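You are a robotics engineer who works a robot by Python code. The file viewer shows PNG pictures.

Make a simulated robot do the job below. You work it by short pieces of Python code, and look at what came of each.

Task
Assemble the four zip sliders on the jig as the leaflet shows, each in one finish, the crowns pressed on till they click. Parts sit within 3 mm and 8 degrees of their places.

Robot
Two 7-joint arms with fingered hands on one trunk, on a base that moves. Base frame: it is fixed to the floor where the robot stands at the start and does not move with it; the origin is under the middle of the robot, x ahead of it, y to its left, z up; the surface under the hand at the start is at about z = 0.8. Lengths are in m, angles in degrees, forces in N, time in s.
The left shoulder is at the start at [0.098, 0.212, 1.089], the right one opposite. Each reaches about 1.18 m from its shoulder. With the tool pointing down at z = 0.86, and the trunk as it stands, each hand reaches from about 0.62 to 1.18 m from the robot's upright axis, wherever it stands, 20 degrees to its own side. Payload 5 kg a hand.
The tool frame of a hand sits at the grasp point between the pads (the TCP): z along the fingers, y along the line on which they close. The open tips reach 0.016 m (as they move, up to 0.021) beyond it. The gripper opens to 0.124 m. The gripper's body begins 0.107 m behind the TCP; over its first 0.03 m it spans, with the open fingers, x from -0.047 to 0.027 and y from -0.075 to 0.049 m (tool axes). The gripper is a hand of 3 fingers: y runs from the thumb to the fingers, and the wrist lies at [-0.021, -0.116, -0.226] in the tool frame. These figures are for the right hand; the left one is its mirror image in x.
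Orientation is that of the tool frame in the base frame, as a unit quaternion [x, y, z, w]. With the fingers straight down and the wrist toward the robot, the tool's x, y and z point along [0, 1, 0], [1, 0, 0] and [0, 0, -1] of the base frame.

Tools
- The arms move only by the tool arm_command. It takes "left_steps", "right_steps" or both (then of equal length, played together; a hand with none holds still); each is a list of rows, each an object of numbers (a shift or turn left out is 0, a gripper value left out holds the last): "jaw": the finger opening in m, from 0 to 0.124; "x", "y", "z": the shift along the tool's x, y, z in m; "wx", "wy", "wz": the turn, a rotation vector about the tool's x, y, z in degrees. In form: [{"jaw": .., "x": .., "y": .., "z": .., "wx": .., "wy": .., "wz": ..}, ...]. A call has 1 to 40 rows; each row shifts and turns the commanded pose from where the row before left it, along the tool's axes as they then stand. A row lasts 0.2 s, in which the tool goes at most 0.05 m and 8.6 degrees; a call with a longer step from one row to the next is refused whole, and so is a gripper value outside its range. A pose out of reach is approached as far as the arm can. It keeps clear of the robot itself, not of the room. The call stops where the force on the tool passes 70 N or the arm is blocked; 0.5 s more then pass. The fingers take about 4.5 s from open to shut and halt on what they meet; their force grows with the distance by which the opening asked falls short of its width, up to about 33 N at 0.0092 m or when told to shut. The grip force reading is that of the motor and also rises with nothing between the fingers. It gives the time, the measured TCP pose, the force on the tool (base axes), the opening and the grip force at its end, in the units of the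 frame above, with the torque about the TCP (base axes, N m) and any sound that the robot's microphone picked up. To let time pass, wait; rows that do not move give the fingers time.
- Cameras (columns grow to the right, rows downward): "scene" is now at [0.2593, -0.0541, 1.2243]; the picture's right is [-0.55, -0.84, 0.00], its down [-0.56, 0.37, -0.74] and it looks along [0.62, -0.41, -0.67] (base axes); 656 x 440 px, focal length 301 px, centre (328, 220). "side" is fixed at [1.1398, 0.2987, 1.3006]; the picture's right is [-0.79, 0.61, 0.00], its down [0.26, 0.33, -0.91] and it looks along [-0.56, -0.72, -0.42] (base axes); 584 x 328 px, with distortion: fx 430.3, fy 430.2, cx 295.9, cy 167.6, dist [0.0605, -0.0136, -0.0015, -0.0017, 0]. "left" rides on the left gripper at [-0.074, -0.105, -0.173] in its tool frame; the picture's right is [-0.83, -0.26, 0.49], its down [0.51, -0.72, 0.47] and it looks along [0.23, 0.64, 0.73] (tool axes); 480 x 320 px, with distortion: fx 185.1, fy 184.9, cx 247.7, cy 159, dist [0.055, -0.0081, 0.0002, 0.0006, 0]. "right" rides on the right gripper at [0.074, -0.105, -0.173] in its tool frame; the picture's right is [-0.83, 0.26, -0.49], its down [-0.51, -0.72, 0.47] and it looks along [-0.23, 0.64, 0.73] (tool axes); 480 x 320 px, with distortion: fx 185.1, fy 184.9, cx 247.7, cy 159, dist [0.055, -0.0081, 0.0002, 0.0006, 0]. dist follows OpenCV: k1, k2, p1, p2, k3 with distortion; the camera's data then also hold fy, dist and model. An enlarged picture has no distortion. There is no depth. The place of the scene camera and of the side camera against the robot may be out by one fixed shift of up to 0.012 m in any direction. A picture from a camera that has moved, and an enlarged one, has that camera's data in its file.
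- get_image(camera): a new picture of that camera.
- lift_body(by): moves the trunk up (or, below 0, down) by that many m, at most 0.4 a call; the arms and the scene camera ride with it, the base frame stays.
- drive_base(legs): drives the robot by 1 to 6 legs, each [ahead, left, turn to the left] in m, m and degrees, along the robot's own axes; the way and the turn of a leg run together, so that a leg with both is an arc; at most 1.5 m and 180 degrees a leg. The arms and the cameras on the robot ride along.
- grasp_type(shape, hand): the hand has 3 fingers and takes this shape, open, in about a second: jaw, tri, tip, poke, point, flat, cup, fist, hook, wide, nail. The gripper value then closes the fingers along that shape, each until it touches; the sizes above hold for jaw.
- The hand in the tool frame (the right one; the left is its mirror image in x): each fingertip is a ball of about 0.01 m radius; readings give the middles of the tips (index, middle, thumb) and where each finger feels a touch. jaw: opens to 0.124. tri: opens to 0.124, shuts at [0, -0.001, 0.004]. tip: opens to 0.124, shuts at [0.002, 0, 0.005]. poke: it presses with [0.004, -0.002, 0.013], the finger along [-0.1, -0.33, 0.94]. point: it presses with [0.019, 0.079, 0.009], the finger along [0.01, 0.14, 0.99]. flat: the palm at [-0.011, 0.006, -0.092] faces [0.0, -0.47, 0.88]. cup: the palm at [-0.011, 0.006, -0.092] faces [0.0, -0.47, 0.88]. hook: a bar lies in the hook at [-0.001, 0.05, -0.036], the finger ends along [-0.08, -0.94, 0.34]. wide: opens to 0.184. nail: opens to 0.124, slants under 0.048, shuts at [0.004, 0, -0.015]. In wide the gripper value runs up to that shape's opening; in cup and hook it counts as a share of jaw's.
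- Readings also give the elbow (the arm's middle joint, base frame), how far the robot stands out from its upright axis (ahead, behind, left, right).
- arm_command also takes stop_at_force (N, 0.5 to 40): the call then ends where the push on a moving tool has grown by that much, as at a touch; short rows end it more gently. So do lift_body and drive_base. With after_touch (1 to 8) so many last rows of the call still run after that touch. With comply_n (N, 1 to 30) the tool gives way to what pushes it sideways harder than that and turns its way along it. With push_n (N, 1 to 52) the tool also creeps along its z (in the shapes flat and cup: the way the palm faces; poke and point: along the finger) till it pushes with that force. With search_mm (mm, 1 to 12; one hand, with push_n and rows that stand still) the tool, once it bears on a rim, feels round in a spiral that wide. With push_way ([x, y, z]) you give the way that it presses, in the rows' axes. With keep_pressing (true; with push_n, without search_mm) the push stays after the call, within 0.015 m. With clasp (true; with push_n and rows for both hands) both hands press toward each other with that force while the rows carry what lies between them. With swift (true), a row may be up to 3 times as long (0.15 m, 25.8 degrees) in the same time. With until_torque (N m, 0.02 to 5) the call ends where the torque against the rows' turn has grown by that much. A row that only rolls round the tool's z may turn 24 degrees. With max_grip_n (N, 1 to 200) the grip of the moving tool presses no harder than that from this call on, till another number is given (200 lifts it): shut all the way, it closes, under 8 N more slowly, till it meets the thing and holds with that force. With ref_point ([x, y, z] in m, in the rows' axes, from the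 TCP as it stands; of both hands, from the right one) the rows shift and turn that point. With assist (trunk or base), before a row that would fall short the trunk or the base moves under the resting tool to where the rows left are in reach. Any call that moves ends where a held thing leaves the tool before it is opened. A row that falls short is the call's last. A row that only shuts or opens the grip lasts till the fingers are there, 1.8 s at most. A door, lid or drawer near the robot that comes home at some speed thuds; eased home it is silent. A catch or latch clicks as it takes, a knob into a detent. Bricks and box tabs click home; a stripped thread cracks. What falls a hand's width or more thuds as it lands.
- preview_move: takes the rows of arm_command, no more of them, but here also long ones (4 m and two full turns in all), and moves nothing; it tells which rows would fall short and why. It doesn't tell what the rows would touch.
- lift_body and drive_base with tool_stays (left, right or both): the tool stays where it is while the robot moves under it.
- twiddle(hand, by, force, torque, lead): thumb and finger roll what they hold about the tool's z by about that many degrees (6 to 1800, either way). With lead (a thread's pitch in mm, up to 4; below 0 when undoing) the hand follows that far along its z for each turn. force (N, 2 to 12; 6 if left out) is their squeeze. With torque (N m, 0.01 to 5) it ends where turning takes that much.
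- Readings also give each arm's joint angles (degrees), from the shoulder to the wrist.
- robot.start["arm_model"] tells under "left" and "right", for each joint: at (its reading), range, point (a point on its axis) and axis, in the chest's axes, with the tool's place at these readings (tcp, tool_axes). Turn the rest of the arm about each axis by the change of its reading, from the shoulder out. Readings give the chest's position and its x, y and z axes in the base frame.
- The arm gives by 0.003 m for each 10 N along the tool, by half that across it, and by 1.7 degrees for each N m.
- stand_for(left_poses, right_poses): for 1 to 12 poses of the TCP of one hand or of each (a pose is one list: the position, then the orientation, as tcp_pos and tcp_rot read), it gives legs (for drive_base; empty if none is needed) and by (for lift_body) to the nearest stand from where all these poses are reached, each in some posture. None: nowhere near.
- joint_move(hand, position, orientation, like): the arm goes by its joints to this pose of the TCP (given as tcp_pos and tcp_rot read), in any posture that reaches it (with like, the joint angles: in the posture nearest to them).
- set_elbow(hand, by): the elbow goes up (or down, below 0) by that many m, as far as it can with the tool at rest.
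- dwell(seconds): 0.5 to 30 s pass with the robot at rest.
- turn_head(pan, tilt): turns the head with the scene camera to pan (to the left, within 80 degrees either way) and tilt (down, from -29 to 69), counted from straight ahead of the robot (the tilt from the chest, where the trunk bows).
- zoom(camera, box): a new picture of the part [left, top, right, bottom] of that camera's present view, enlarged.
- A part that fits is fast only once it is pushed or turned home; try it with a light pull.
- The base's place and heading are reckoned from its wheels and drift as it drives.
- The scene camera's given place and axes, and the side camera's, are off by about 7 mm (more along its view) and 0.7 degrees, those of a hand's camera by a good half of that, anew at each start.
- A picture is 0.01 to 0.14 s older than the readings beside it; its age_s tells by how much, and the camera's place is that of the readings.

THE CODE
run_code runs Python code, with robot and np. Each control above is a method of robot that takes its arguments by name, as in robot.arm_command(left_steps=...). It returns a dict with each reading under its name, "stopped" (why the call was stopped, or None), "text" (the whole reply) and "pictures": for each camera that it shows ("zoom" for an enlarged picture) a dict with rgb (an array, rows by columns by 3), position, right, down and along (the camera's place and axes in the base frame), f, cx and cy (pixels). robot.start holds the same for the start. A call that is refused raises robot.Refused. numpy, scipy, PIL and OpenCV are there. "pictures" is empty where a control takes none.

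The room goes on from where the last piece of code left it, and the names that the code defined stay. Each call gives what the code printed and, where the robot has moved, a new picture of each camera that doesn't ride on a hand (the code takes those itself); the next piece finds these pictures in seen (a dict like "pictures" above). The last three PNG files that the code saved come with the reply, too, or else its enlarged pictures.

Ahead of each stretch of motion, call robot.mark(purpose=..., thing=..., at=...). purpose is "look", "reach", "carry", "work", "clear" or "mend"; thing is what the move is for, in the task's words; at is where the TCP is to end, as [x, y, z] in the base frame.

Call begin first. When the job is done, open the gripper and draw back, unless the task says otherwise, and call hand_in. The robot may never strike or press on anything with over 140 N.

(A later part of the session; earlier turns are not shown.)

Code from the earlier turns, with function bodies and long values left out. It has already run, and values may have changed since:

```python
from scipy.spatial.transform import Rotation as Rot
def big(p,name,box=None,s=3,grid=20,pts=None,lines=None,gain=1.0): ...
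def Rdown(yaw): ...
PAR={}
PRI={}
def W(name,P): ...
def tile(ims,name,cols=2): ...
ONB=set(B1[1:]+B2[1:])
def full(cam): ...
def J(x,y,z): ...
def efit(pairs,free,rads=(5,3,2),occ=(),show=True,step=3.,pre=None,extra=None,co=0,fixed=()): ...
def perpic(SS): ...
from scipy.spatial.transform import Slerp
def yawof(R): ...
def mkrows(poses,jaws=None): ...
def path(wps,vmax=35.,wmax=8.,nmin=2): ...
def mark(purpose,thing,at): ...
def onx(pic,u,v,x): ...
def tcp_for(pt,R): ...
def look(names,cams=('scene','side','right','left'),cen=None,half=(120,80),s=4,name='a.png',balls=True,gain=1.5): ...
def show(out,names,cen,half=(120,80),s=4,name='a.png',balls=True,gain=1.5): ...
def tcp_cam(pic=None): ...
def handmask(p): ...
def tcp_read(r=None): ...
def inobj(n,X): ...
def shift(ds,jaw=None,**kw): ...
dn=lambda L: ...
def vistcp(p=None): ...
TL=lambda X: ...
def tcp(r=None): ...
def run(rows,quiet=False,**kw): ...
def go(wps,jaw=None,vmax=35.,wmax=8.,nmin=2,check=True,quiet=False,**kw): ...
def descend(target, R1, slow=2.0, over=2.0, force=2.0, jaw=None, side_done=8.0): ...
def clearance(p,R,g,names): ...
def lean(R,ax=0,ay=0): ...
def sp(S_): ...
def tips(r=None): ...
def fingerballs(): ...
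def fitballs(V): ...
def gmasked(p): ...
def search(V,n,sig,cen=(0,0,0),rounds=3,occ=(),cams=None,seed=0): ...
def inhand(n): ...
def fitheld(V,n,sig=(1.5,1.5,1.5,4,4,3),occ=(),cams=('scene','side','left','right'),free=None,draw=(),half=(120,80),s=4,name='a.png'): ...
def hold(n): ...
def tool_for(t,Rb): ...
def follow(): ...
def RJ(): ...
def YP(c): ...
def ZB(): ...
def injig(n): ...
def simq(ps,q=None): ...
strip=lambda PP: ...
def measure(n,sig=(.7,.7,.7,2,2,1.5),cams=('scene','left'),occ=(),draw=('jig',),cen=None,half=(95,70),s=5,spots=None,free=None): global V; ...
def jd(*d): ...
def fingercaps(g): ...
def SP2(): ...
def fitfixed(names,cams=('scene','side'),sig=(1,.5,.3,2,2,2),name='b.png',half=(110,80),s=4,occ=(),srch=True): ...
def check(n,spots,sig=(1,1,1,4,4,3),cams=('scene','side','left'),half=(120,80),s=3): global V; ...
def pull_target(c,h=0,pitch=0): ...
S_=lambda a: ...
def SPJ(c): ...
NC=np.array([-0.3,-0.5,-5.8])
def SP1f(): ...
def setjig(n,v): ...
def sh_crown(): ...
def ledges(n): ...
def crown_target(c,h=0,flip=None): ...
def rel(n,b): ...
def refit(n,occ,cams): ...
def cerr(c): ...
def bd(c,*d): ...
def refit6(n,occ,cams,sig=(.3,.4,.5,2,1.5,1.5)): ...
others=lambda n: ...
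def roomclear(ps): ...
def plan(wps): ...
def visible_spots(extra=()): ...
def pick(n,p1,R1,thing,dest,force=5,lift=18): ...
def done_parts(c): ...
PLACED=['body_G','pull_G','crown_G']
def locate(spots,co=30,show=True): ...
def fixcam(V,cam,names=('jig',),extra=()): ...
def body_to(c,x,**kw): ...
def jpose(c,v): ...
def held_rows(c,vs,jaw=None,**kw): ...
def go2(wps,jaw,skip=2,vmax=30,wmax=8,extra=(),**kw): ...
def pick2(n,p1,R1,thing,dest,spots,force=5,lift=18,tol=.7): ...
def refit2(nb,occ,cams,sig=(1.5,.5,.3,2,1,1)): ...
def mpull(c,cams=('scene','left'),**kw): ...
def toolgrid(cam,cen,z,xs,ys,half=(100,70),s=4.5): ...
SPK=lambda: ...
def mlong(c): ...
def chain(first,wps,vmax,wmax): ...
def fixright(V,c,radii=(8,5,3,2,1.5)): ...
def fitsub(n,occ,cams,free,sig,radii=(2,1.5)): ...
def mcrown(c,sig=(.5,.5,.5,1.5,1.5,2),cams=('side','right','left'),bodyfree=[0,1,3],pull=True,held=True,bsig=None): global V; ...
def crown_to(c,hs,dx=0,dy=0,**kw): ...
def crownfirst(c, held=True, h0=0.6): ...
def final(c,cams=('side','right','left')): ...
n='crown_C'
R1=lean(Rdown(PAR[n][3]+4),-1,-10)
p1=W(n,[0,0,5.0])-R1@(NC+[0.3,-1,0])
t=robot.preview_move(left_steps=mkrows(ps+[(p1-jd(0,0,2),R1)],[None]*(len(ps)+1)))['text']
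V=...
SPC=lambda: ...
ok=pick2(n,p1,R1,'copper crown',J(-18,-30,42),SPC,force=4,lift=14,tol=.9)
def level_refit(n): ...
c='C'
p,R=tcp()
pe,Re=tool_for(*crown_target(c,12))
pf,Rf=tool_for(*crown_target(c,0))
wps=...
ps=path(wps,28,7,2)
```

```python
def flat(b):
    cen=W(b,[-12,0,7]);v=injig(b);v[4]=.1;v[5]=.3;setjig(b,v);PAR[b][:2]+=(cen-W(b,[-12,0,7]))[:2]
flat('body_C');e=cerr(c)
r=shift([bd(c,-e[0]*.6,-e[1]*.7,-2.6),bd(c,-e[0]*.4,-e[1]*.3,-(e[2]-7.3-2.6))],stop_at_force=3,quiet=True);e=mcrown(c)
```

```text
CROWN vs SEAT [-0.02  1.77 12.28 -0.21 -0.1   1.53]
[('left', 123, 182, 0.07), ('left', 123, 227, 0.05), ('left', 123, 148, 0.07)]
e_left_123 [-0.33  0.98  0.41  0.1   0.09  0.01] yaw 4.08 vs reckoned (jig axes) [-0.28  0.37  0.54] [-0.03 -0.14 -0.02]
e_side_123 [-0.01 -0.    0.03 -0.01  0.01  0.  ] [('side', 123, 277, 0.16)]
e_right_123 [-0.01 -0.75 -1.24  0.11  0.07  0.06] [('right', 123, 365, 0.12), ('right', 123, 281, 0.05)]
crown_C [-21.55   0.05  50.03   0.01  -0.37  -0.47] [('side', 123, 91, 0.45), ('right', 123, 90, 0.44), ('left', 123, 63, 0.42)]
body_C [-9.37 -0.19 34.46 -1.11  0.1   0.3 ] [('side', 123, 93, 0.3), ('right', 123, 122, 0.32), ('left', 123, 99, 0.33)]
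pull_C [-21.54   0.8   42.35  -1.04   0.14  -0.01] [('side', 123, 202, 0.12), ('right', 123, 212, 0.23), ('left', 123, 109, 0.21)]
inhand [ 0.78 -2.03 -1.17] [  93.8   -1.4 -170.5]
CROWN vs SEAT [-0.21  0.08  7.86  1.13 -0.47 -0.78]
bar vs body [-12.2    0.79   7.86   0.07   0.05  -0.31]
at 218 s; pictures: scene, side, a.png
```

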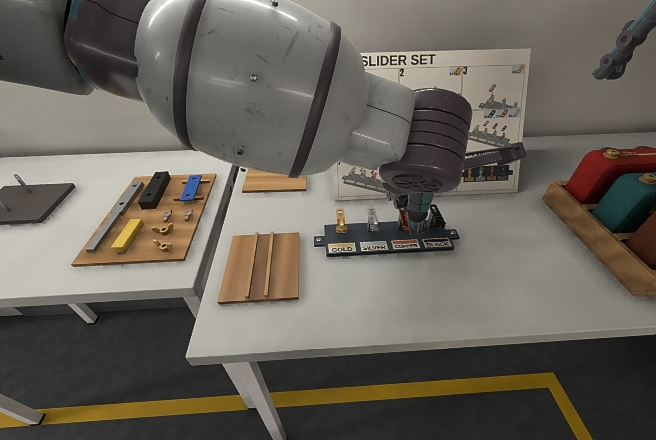

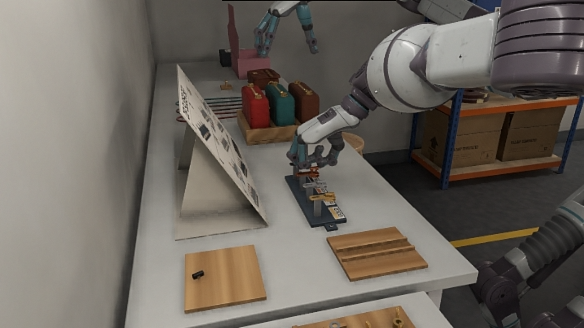

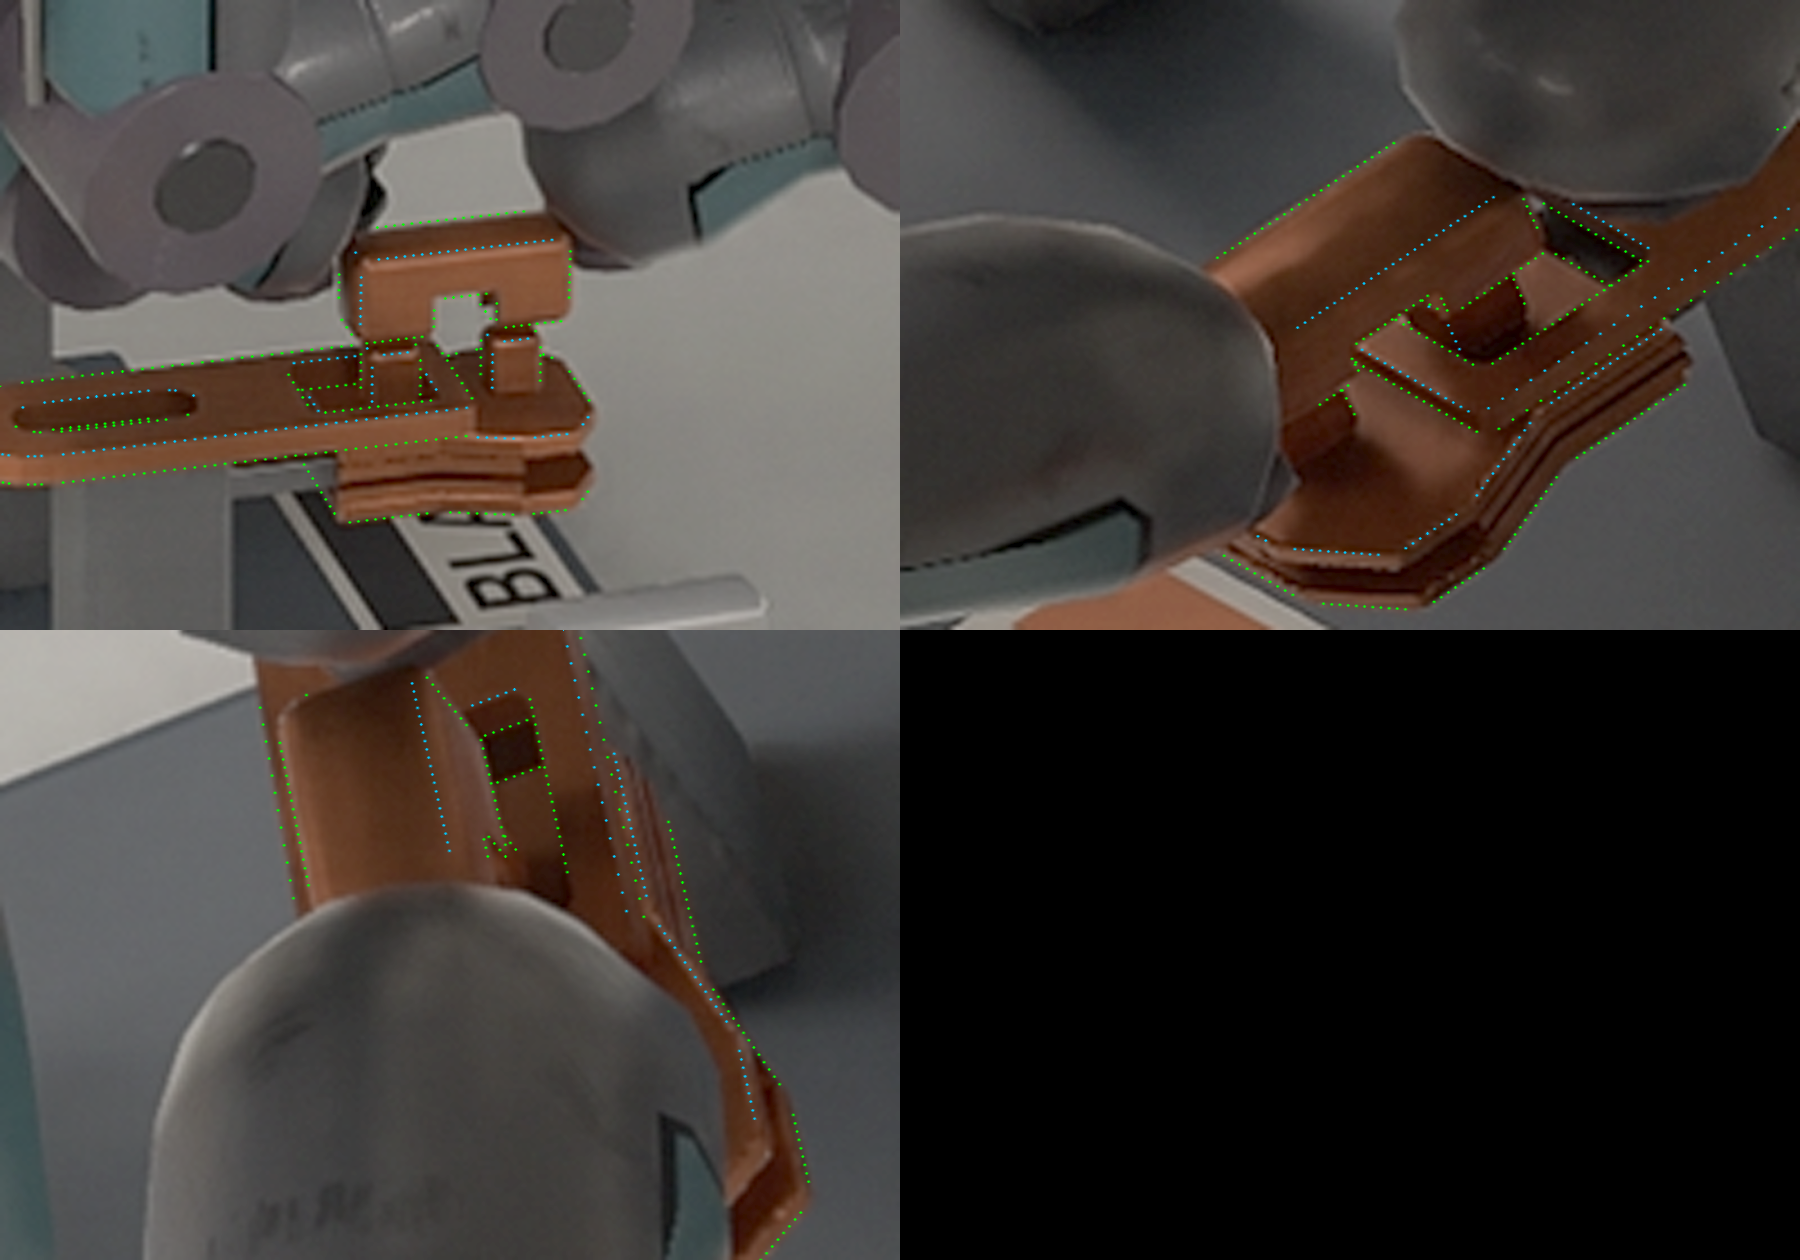

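```python
mark('work','copper crown',tool_for(*crown_target(c,0))[0]+jd(1.3,0,0))
r=shift([bd(c,.2,0,-1.2),[0,0,-.85],[0,0,-.85],[0,0,-.85]],stop_at_force=3);e=mcrown(c)
```

```text
t: 218.8
left_tcp_pos: [0.5514, -0.4122, 0.8535]
left_tcp_rot: [0.814, 0.574, -0.066, 0.059]
left_ft_force: [0.7, -0.1, -0.2]
left_torque: [0.04, -0.01, 0.02]
left_finger_gap: 0.0126
left_grip_force: 3.6
left_fingertips: [[-0.005, 0.0156, -0.0143], [0.0136, -0.0038, -0.0655], [-0.0031, -0.02, -0.0163]]
left_touch: [[0.0008, 0.0084, -0.0067], -, [0.002, -0.0124, -0.0066]]
left_joint angles: [142.6, 12.2, -108.3, 113.8, 58.0, -71.9, 115.2]
left_elbow: [0.6193, 0.071, 1.214]
left joints allow a turn about the tool's z of: [60.0, -80.0]
chest position: [0.078, -0.0279, 1.1004]
stopped: None
[('left', 124, 174, 0.15), ('left', 124, 222, 0.08), ('left', 124, 149, 0.1)]
e_left_124 [-0.02  1.54 -0.15  0.07  0.1  -0.09] yaw 4.06 vs reckoned (jig axes) [-0.28 -1.   -1.43] [-0.    0.06 -0.01]
e_side_124 [-0.   -0.03  0.02 -0.01  0.01 -0.  ] [('side', 124, 286, 0.14)]
e_right_124 [ 0.07  0.05 -0.96  0.02  0.08  0.06] [('right', 124, 334, 0.16), ('right', 124, 273, 0.05)]
crown_C [-22.08  -1.12  45.04  -1.28  -2.75   2.08] [('side', 124, 86, 0.43), ('right', 124, 78, 0.46), ('left', 124, 69, 0.41)]
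body_C [-9.86 -0.15 34.46  0.99  0.1   0.3 ] [('side', 124, 58, 0.62), ('right', 124, 93, 0.24), ('left', 124, 58, 0.7)]
pull_C [-21.61   0.54  42.64  -0.73   0.24   2.27] [('side', 124, 191, 0.18), ('right', 124, 149, 0.32), ('left', 124, 103, 0.55)]
inhand [ 0.61 -2.49 -1.34] [  95.5    0.8 -168. ]
CROWN vs SEAT [-0.25 -0.7   2.88 -2.26 -2.86  1.78]
bar vs body [-11.75   0.94   8.15  -1.72   0.13   1.97]
at 219 s; pictures: scene, side, a.png
```

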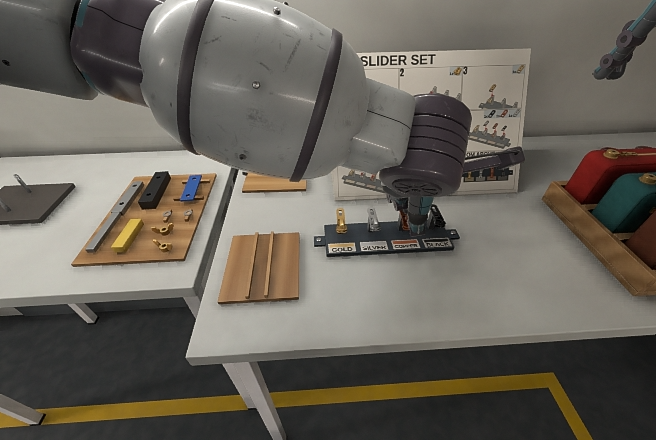

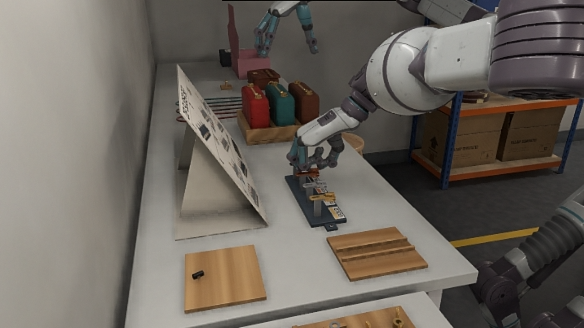

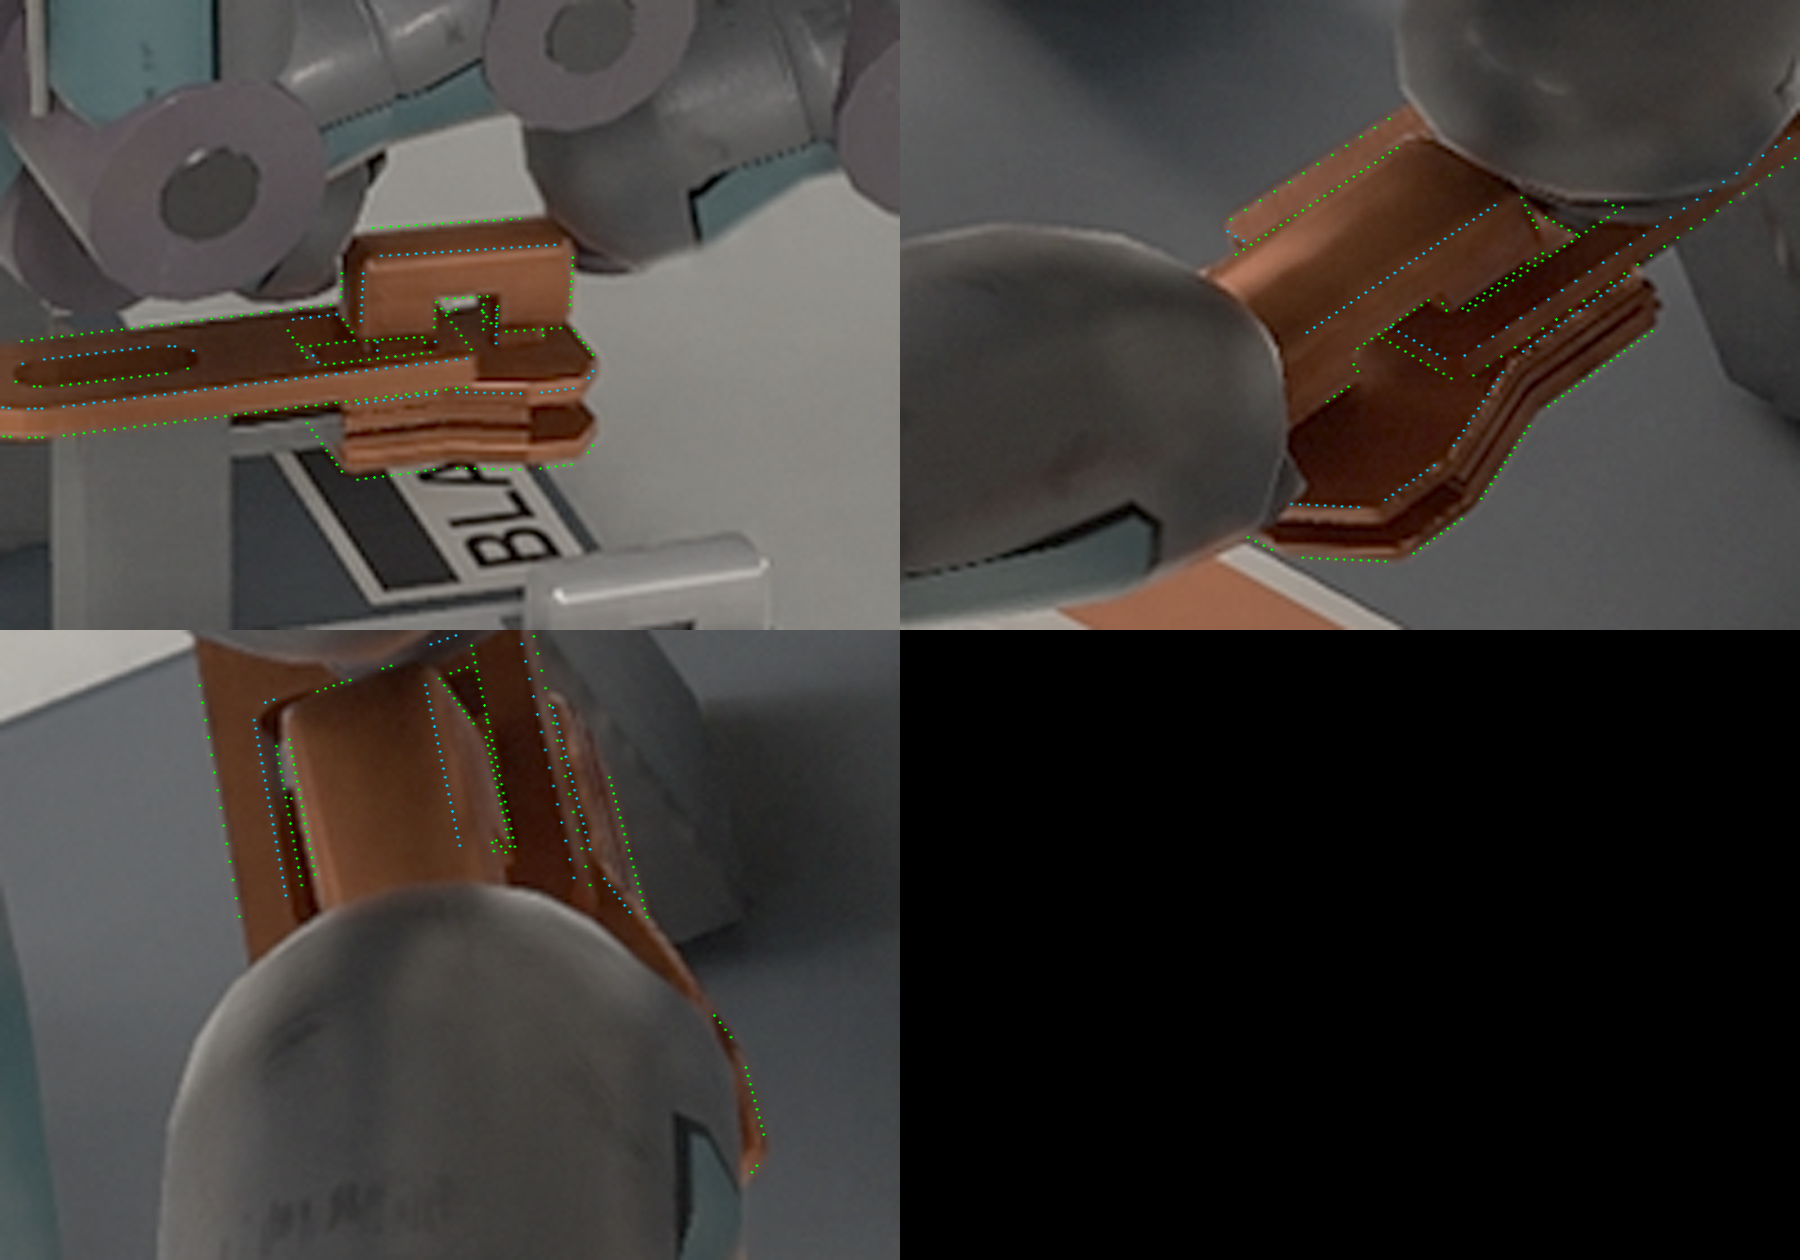

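```python
r=shift([jd(.9,.7,.1),jd(.9,.5,0)],stop_at_force=4);e=crownfirst(c,h0=3)
```

```text
t: 219.6
left_tcp_pos: [0.5526, -0.4122, 0.8551]
left_tcp_rot: [0.814, 0.574, -0.066, 0.059]
left_ft_force: [1.8, -0.2, 0.2]
left_torque: [-0.03, -0.04, 0.01]
left_finger_gap: 0.0126
left_grip_force: 4.1
left_fingertips: [[-0.0051, 0.0148, -0.0156], [0.0135, -0.0038, -0.0676], [-0.0031, -0.02, -0.0163]]
left_touch: [[-0.0002, 0.0073, -0.0065], -, [0.0011, -0.0129, -0.007]]
left_joint angles: [142.6, 12.3, -108.3, 113.8, 58.0, -71.8, 115.0]
left_elbow: [0.6196, 0.0722, 1.2127]
left joints allow a turn about the tool's z of: [60.0, -80.0]
chest position: [0.078, -0.0279, 1.1005]
stopped: None
[('left', 125, 176, 0.05), ('left', 125, 228, 0.05), ('left', 125, 154, 0.06)]
e_left_125 [-0.36  1.1   0.34 -0.01  0.1  -0.01] yaw 4.07 vs reckoned (jig axes) [-0.59 -0.13  0.08] [0.   0.01 0.01]
e_side_125 [-0.04  0.04  0.03 -0.    0.01  0.01] [('side', 125, 292, 0.2)]
e_right_125 [ 0.25 -0.81 -1.28  0.14  0.1   0.06] [('right', 125, 346, 0.17), ('right', 125, 276, 0.06)]
crown_C [-21.05  -0.29  45.23   0.1   -2.39   0.95] [('side', 125, 86, 0.53), ('right', 125, 82, 0.37), ('left', 125, 65, 0.73)]
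body_C [-9.5   0.   34.46  0.99  0.1   0.3 ] [('side', 125, 58, 0.38), ('right', 125, 95, 0.38), ('left', 125, 85, 0.48)]
inhand [ 0.38 -2.68 -1.31] [  94.1    0.7 -169.1]
CROWN vs SEAT [ 0.43 -0.04  3.07 -0.88 -2.49  0.65]
bar vs body [-12.11   0.79   8.15  -1.72   0.13   1.97]
body_C [-9.29 -0.1  34.35  0.49  0.47  2.41] [('side', 125, 52, 0.32), ('right', 125, 95, 0.39), ('left', 125, 75, 0.39)]
pull_C [-21.61   0.57  42.32  -0.71   0.14   0.47] [('side', 125, 187, 0.15), ('right', 125, 161, 0.22), ('left', 125, 85, 0.23)]
CROWN vs SEAT [ 0.15  0.36  3.09 -0.27 -2.87 -1.46]
bar vs body [-12.39   1.1    7.83  -1.18  -0.39  -1.93]
at 220 s; pictures: scene, side, a.png
```

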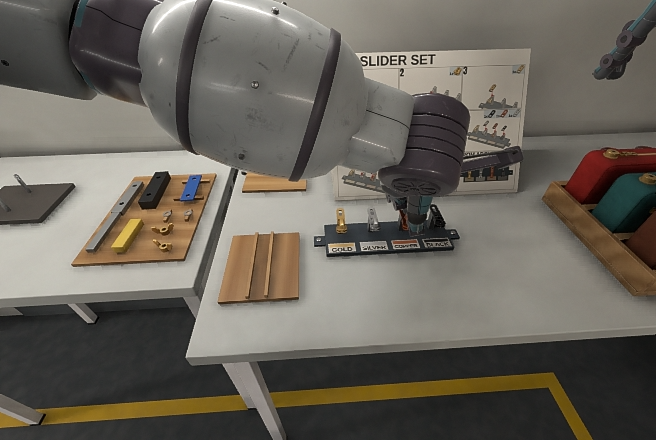

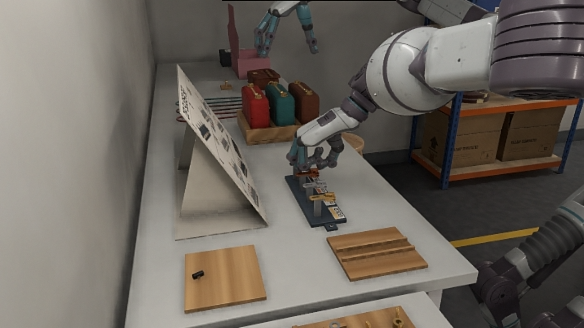

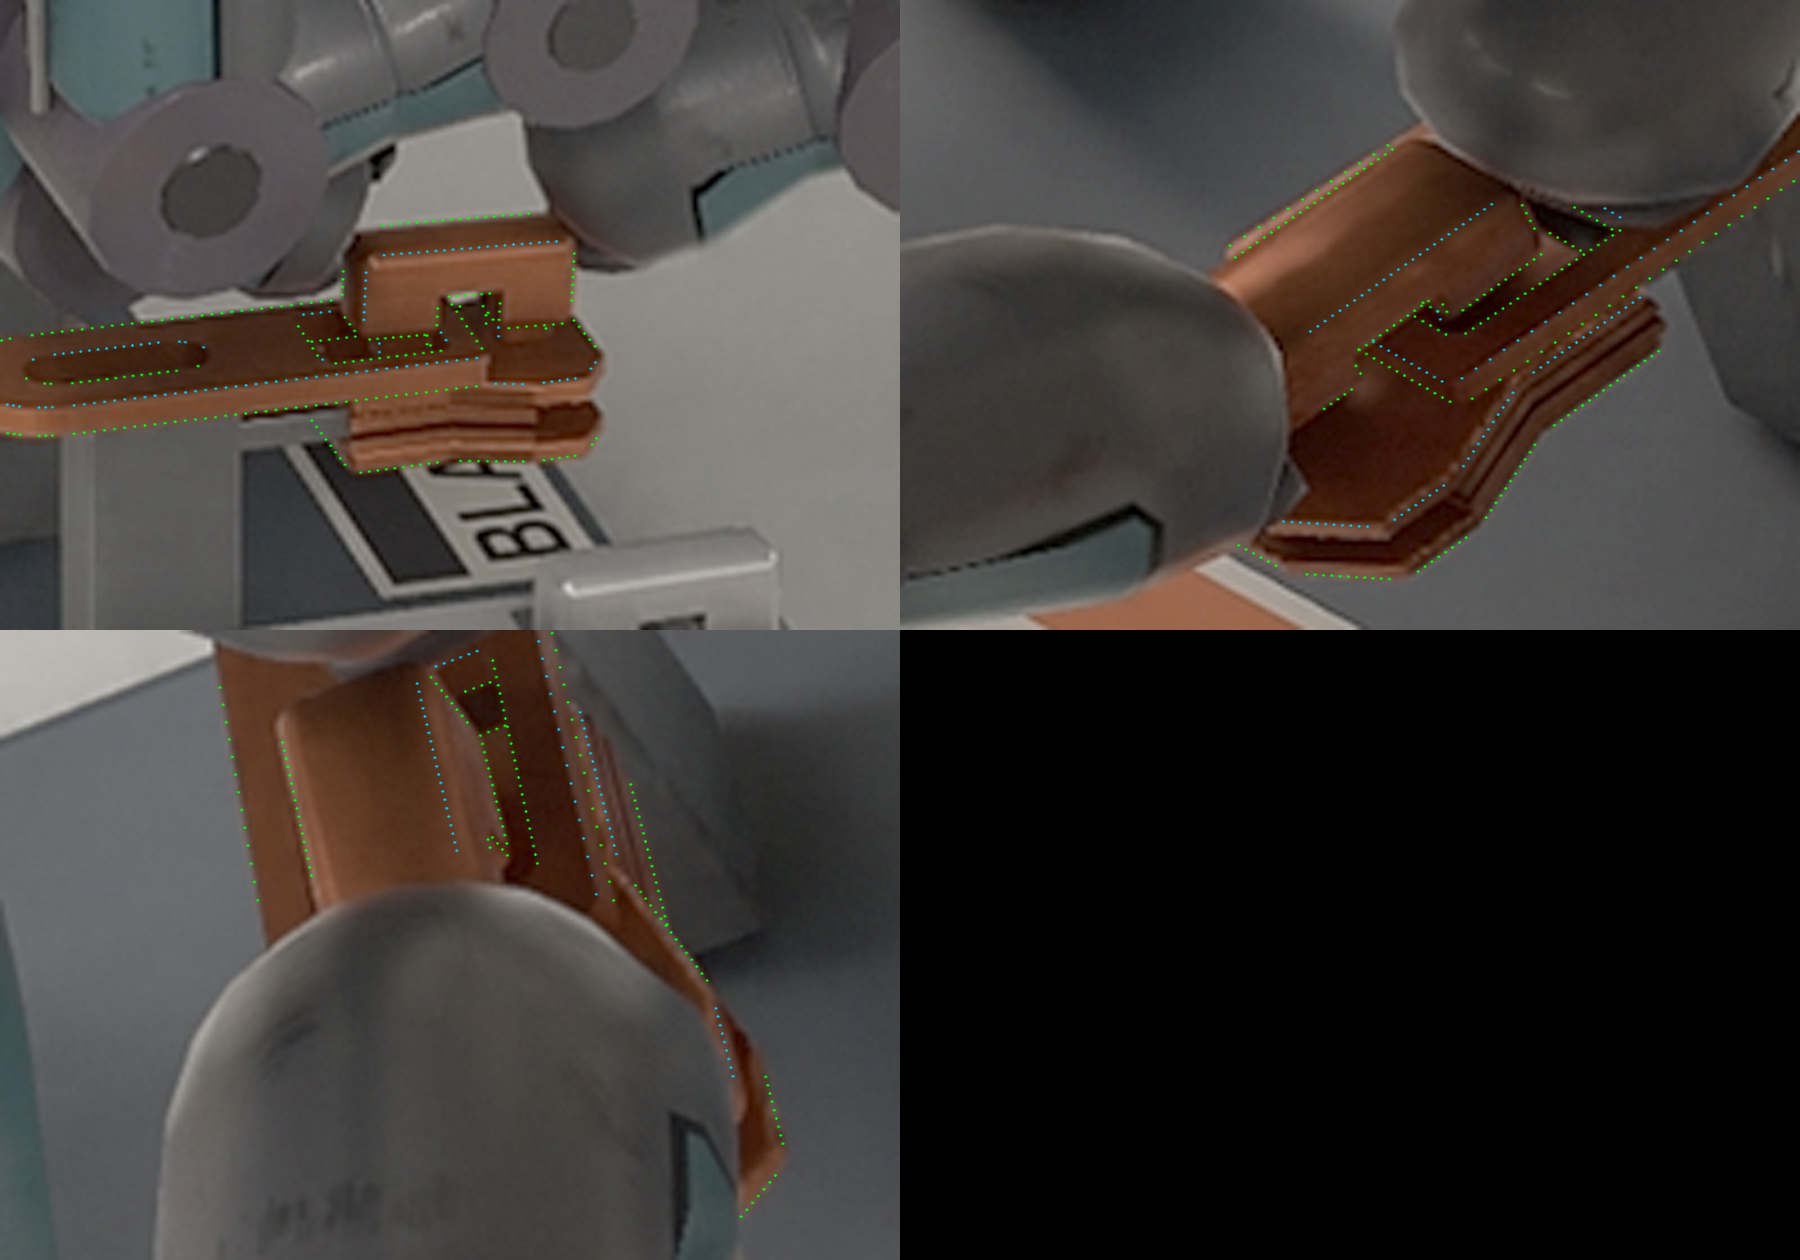

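```python
v0=injig(n);vs=[v0+[1.15,.4,-.4,0,1.6,0]]+[v0+[1.25,.5,-.4-.73*k,0,1.6,0] for k in(1,2,3,4,4,4)]
r=held_rows(c,vs,stop_at_force=4.5);print([l for l in r['text'].split('\n') if 'heard' in l]);e=crownfirst(c)
```

```text
t: 221.2
left_tcp_pos: [0.5535, -0.4122, 0.8515]
left_tcp_rot: [0.813, 0.575, -0.073, 0.048]
left_ft_force: [0.0, 0.1, 1.9]
left_mean force: [-0.41, 0.59, 1.62]
left_torque: [-0.01, 0.04, -0.02]
left_finger_gap: 0.0128
left_grip_force: 4.5
left_fingertips: [[-0.0051, 0.0148, -0.0156], [0.0135, -0.0038, -0.0676], [-0.0031, -0.0207, -0.0156]]
left_touch: [[0.0, 0.0069, -0.0065], -, [0.0001, -0.0128, -0.0064]]
left_joint angles: [142.1, 12.5, -108.0, 112.8, 59.6, -71.3, 113.5]
left_elbow: [0.6209, 0.0713, 1.2111]
left joints allow a turn about the tool's z of: [60.0, -120.0]
chest position: [0.0778, -0.0278, 1.1005]
heard: snap
stopped: None
['heard: snap']
[('left', 126, 164, 0.07), ('left', 126, 221, 0.06), ('left', 126, 148, 0.06)]
e_left_126 [-0.97  0.52 -0.22 -0.03  0.19  0.02] yaw 4.05 vs reckoned (jig axes) [ 0.09 -0.05  0.57] [ 0.04 -0.04 -0.02]
e_side_126 [-0.01  0.    0.02 -0.    0.01  0.  ] [('side', 126, 286, 0.17)]
e_right_126 [ 0.2  -0.59 -1.41  0.1   0.09  0.07] [('right', 126, 314, 0.13), ('right', 126, 269, 0.07)]
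crown_C [-19.81   0.04  42.62   0.2   -0.43  -0.08] [('side', 126, 73, 0.28), ('right', 126, 79, 0.37), ('left', 126, 68, 0.73)]
body_C [-8.08  0.43 34.35  0.49  0.47  2.41] [('side', 126, 45, 0.41), ('right', 126, 84, 0.71), ('left', 126, 56, 0.78)]
inhand [ 0.26 -2.79 -1.44] [  93.9    0.3 -170.1]
CROWN vs SEAT [ 0.2   0.06  0.5  -0.26 -0.91 -2.49]
bar vs body [-13.6    0.59   7.84  -1.18  -0.39  -1.93]
body_C [-7.74  0.47 34.41  0.47 -0.42  3.53] [('side', 126, 44, 0.36), ('right', 126, 94, 0.5), ('left', 126, 65, 0.46)]
pull_C [-21.68   0.57  42.32  -0.79   0.11   0.11] [('side', 126, 155, 0.15), ('right', 126, 145, 0.25), ('left', 126, 99, 0.15)]
CROWN vs SEAT [-0.01  0.19  0.63 -0.28 -0.03 -3.61]
bar vs body [-13.89   0.71   7.99  -1.29   0.45  -3.43]
at 221 s; pictures: scene, side, a.png
```

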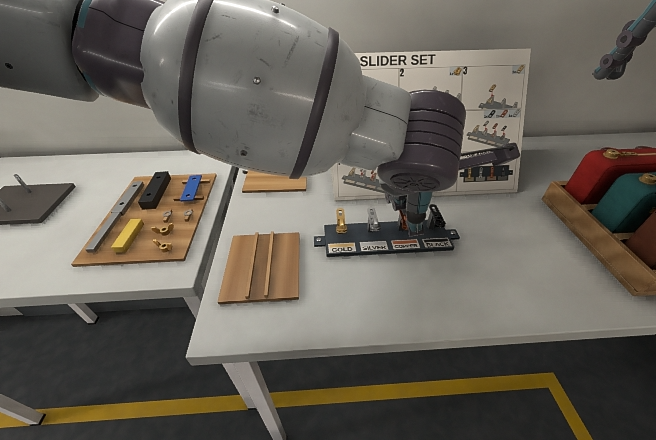

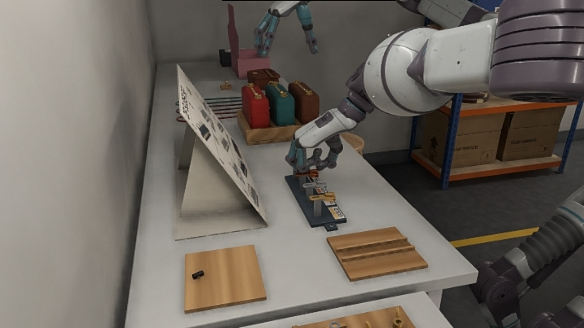

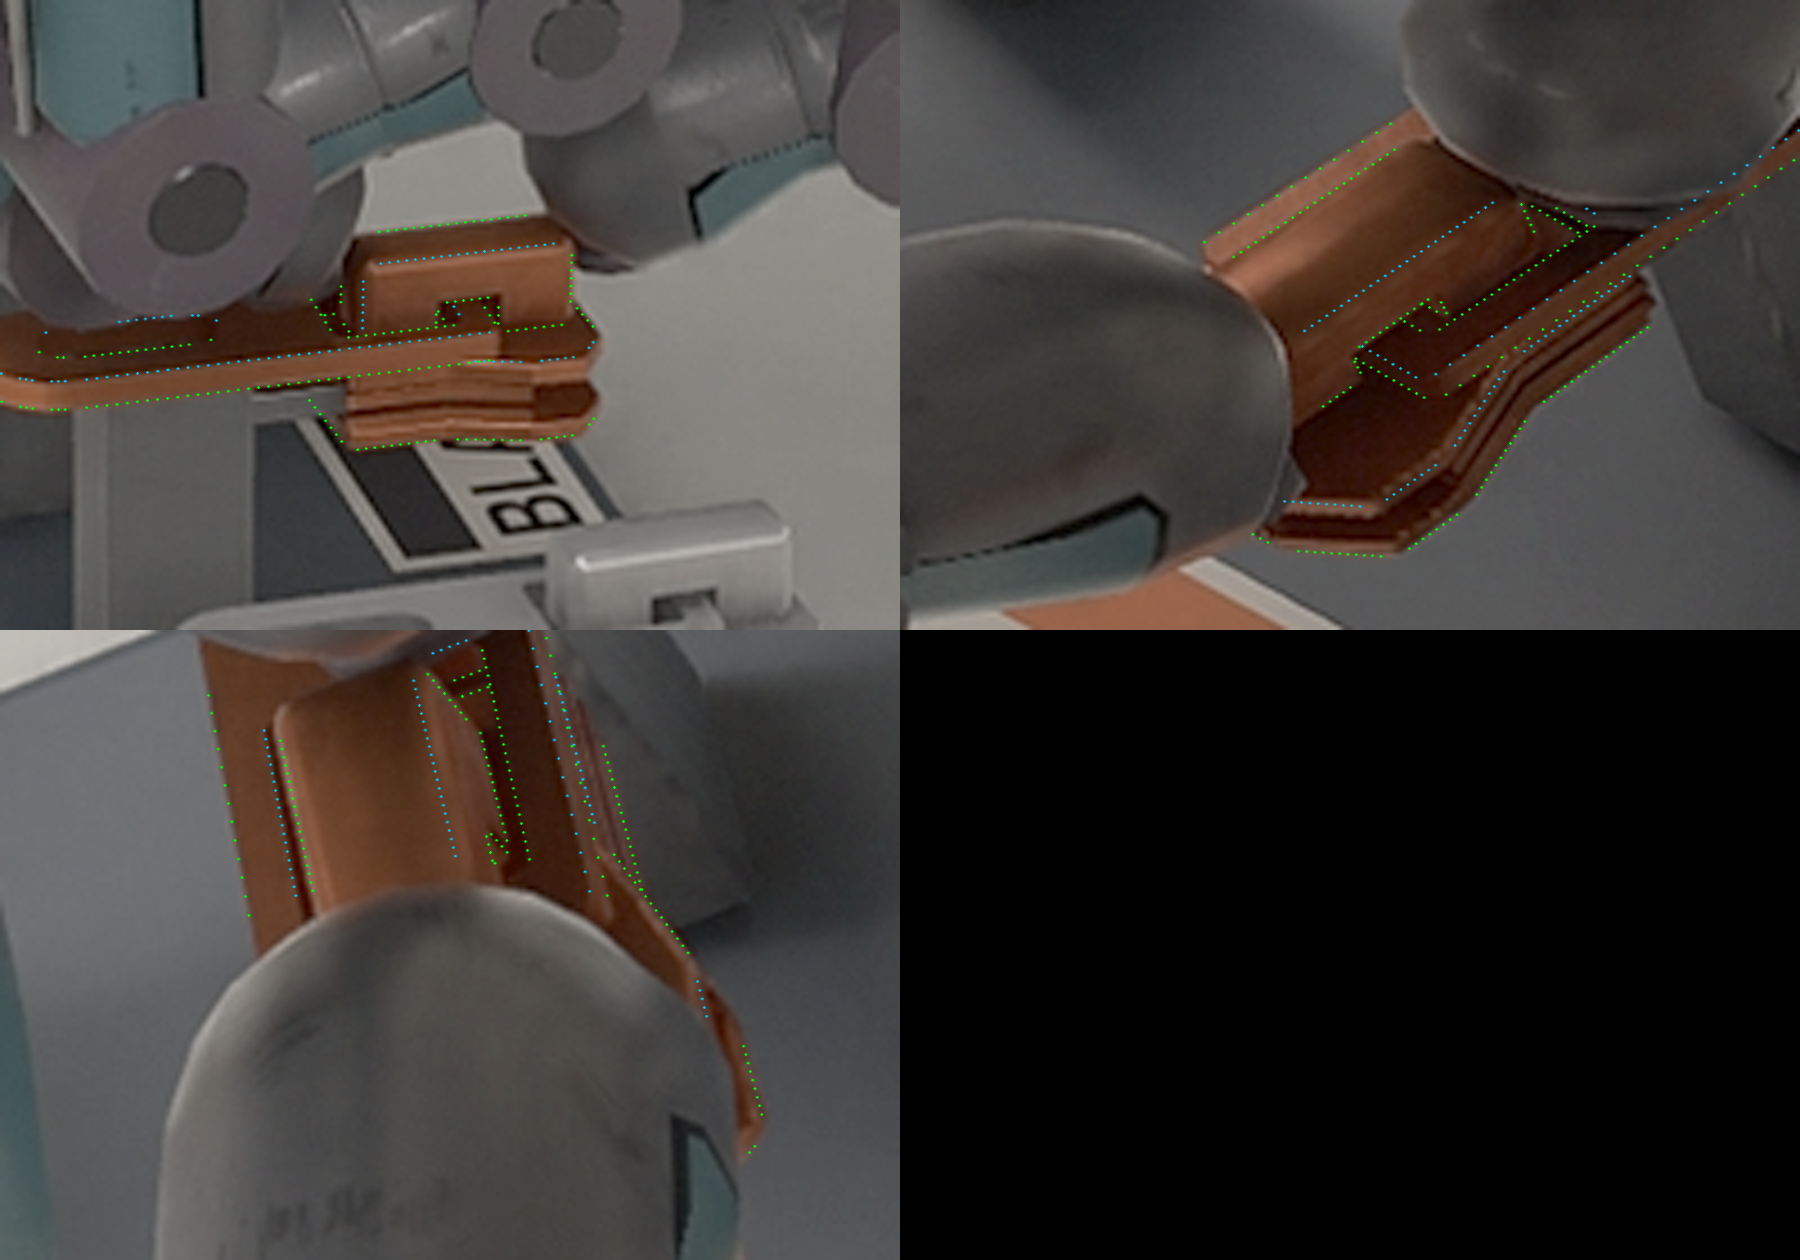

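```python
r=shift([jd(.1,0,.8)]*3+[[0,0,0]]*3);print([l for l in r['text'].split('\n') if 'heard' in l]);e=crownfirst(c)
```

```text
t: 222.5
left_tcp_pos: [0.5534, -0.4114, 0.8516]
left_tcp_rot: [0.813, 0.575, -0.073, 0.046]
left_ft_force: [0.4, 0.5, -1.4]
left_mean force: [-0.2, -0.03, -1.8]
left_torque: [-0.03, 0.05, 0.02]
left_finger_gap: 0.0125
left_grip_force: 4.3
left_fingertips: [[-0.0051, 0.0148, -0.0156], [0.0135, -0.0038, -0.0676], [-0.0031, -0.0207, -0.0156]]
left_touch: [[-0.0001, 0.0073, -0.0065], -, [0.0016, -0.0124, -0.0072]]
left_joint angles: [142.9, 12.3, -108.5, 112.9, 60.1, -70.7, 113.8]
left_elbow: [0.6186, 0.0756, 1.2112]
left joints allow a turn about the tool's z of: [60.0, -120.0]
chest position: [0.0782, -0.028, 1.1]
stopped: None
[]
[('left', 127, 168, 0.06), ('left', 127, 223, 0.05), ('left', 127, 146, 0.06)]
e_left_127 [-0.27  1.4  -0.27  0.12  0.09  0.08] yaw 4.06 vs reckoned (jig axes) [-0.49  0.12 -1.36] [0.02 0.02 0.01]
e_side_127 [-0.01  0.03  0.    0.    0.    0.  ] [('side', 127, 261, 0.14)]
e_right_127 [-0.03 -1.08 -2.38  0.18  0.03  0.07] [('right', 127, 330, 0.23), ('right', 127, 272, 0.09)]
crown_C [-20.06   0.14  43.27   0.84  -0.09   0.22] [('side', 127, 80, 0.27), ('right', 127, 88, 0.37), ('left', 127, 67, 0.7)]
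body_C [-7.28  0.66 34.41  0.47 -0.42  3.53] [('side', 127, 46, 0.87), ('right', 127, 85, 0.85), ('left', 127, 54, 0.44)]
inhand [ 0.31 -2.84 -1.04] [  93.2    0.1 -169.9]
CROWN vs SEAT [-0.71  0.14  1.28  0.35  0.35 -3.31]
bar vs body [-14.34   0.52   8.    -1.29   0.45  -3.43]
body_C [-8.02  0.63 34.97  0.3  -0.06  3.86] [('side', 127, 44, 0.27), ('right', 127, 97, 0.29), ('left', 127, 59, 0.34)]
pull_C [-21.72   0.67  42.76  -0.97   0.84   1.06] [('side', 127, 156, 0.35), ('right', 127, 152, 0.19), ('left', 127, 104, 0.21)]
CROWN vs SEAT [-0.03  0.14  0.64  0.55  0.01 -3.64]
bar vs body [-13.69   0.64   7.77  -1.33   0.81  -2.8 ]
at 223 s; pictures: scene, side, a.png
```

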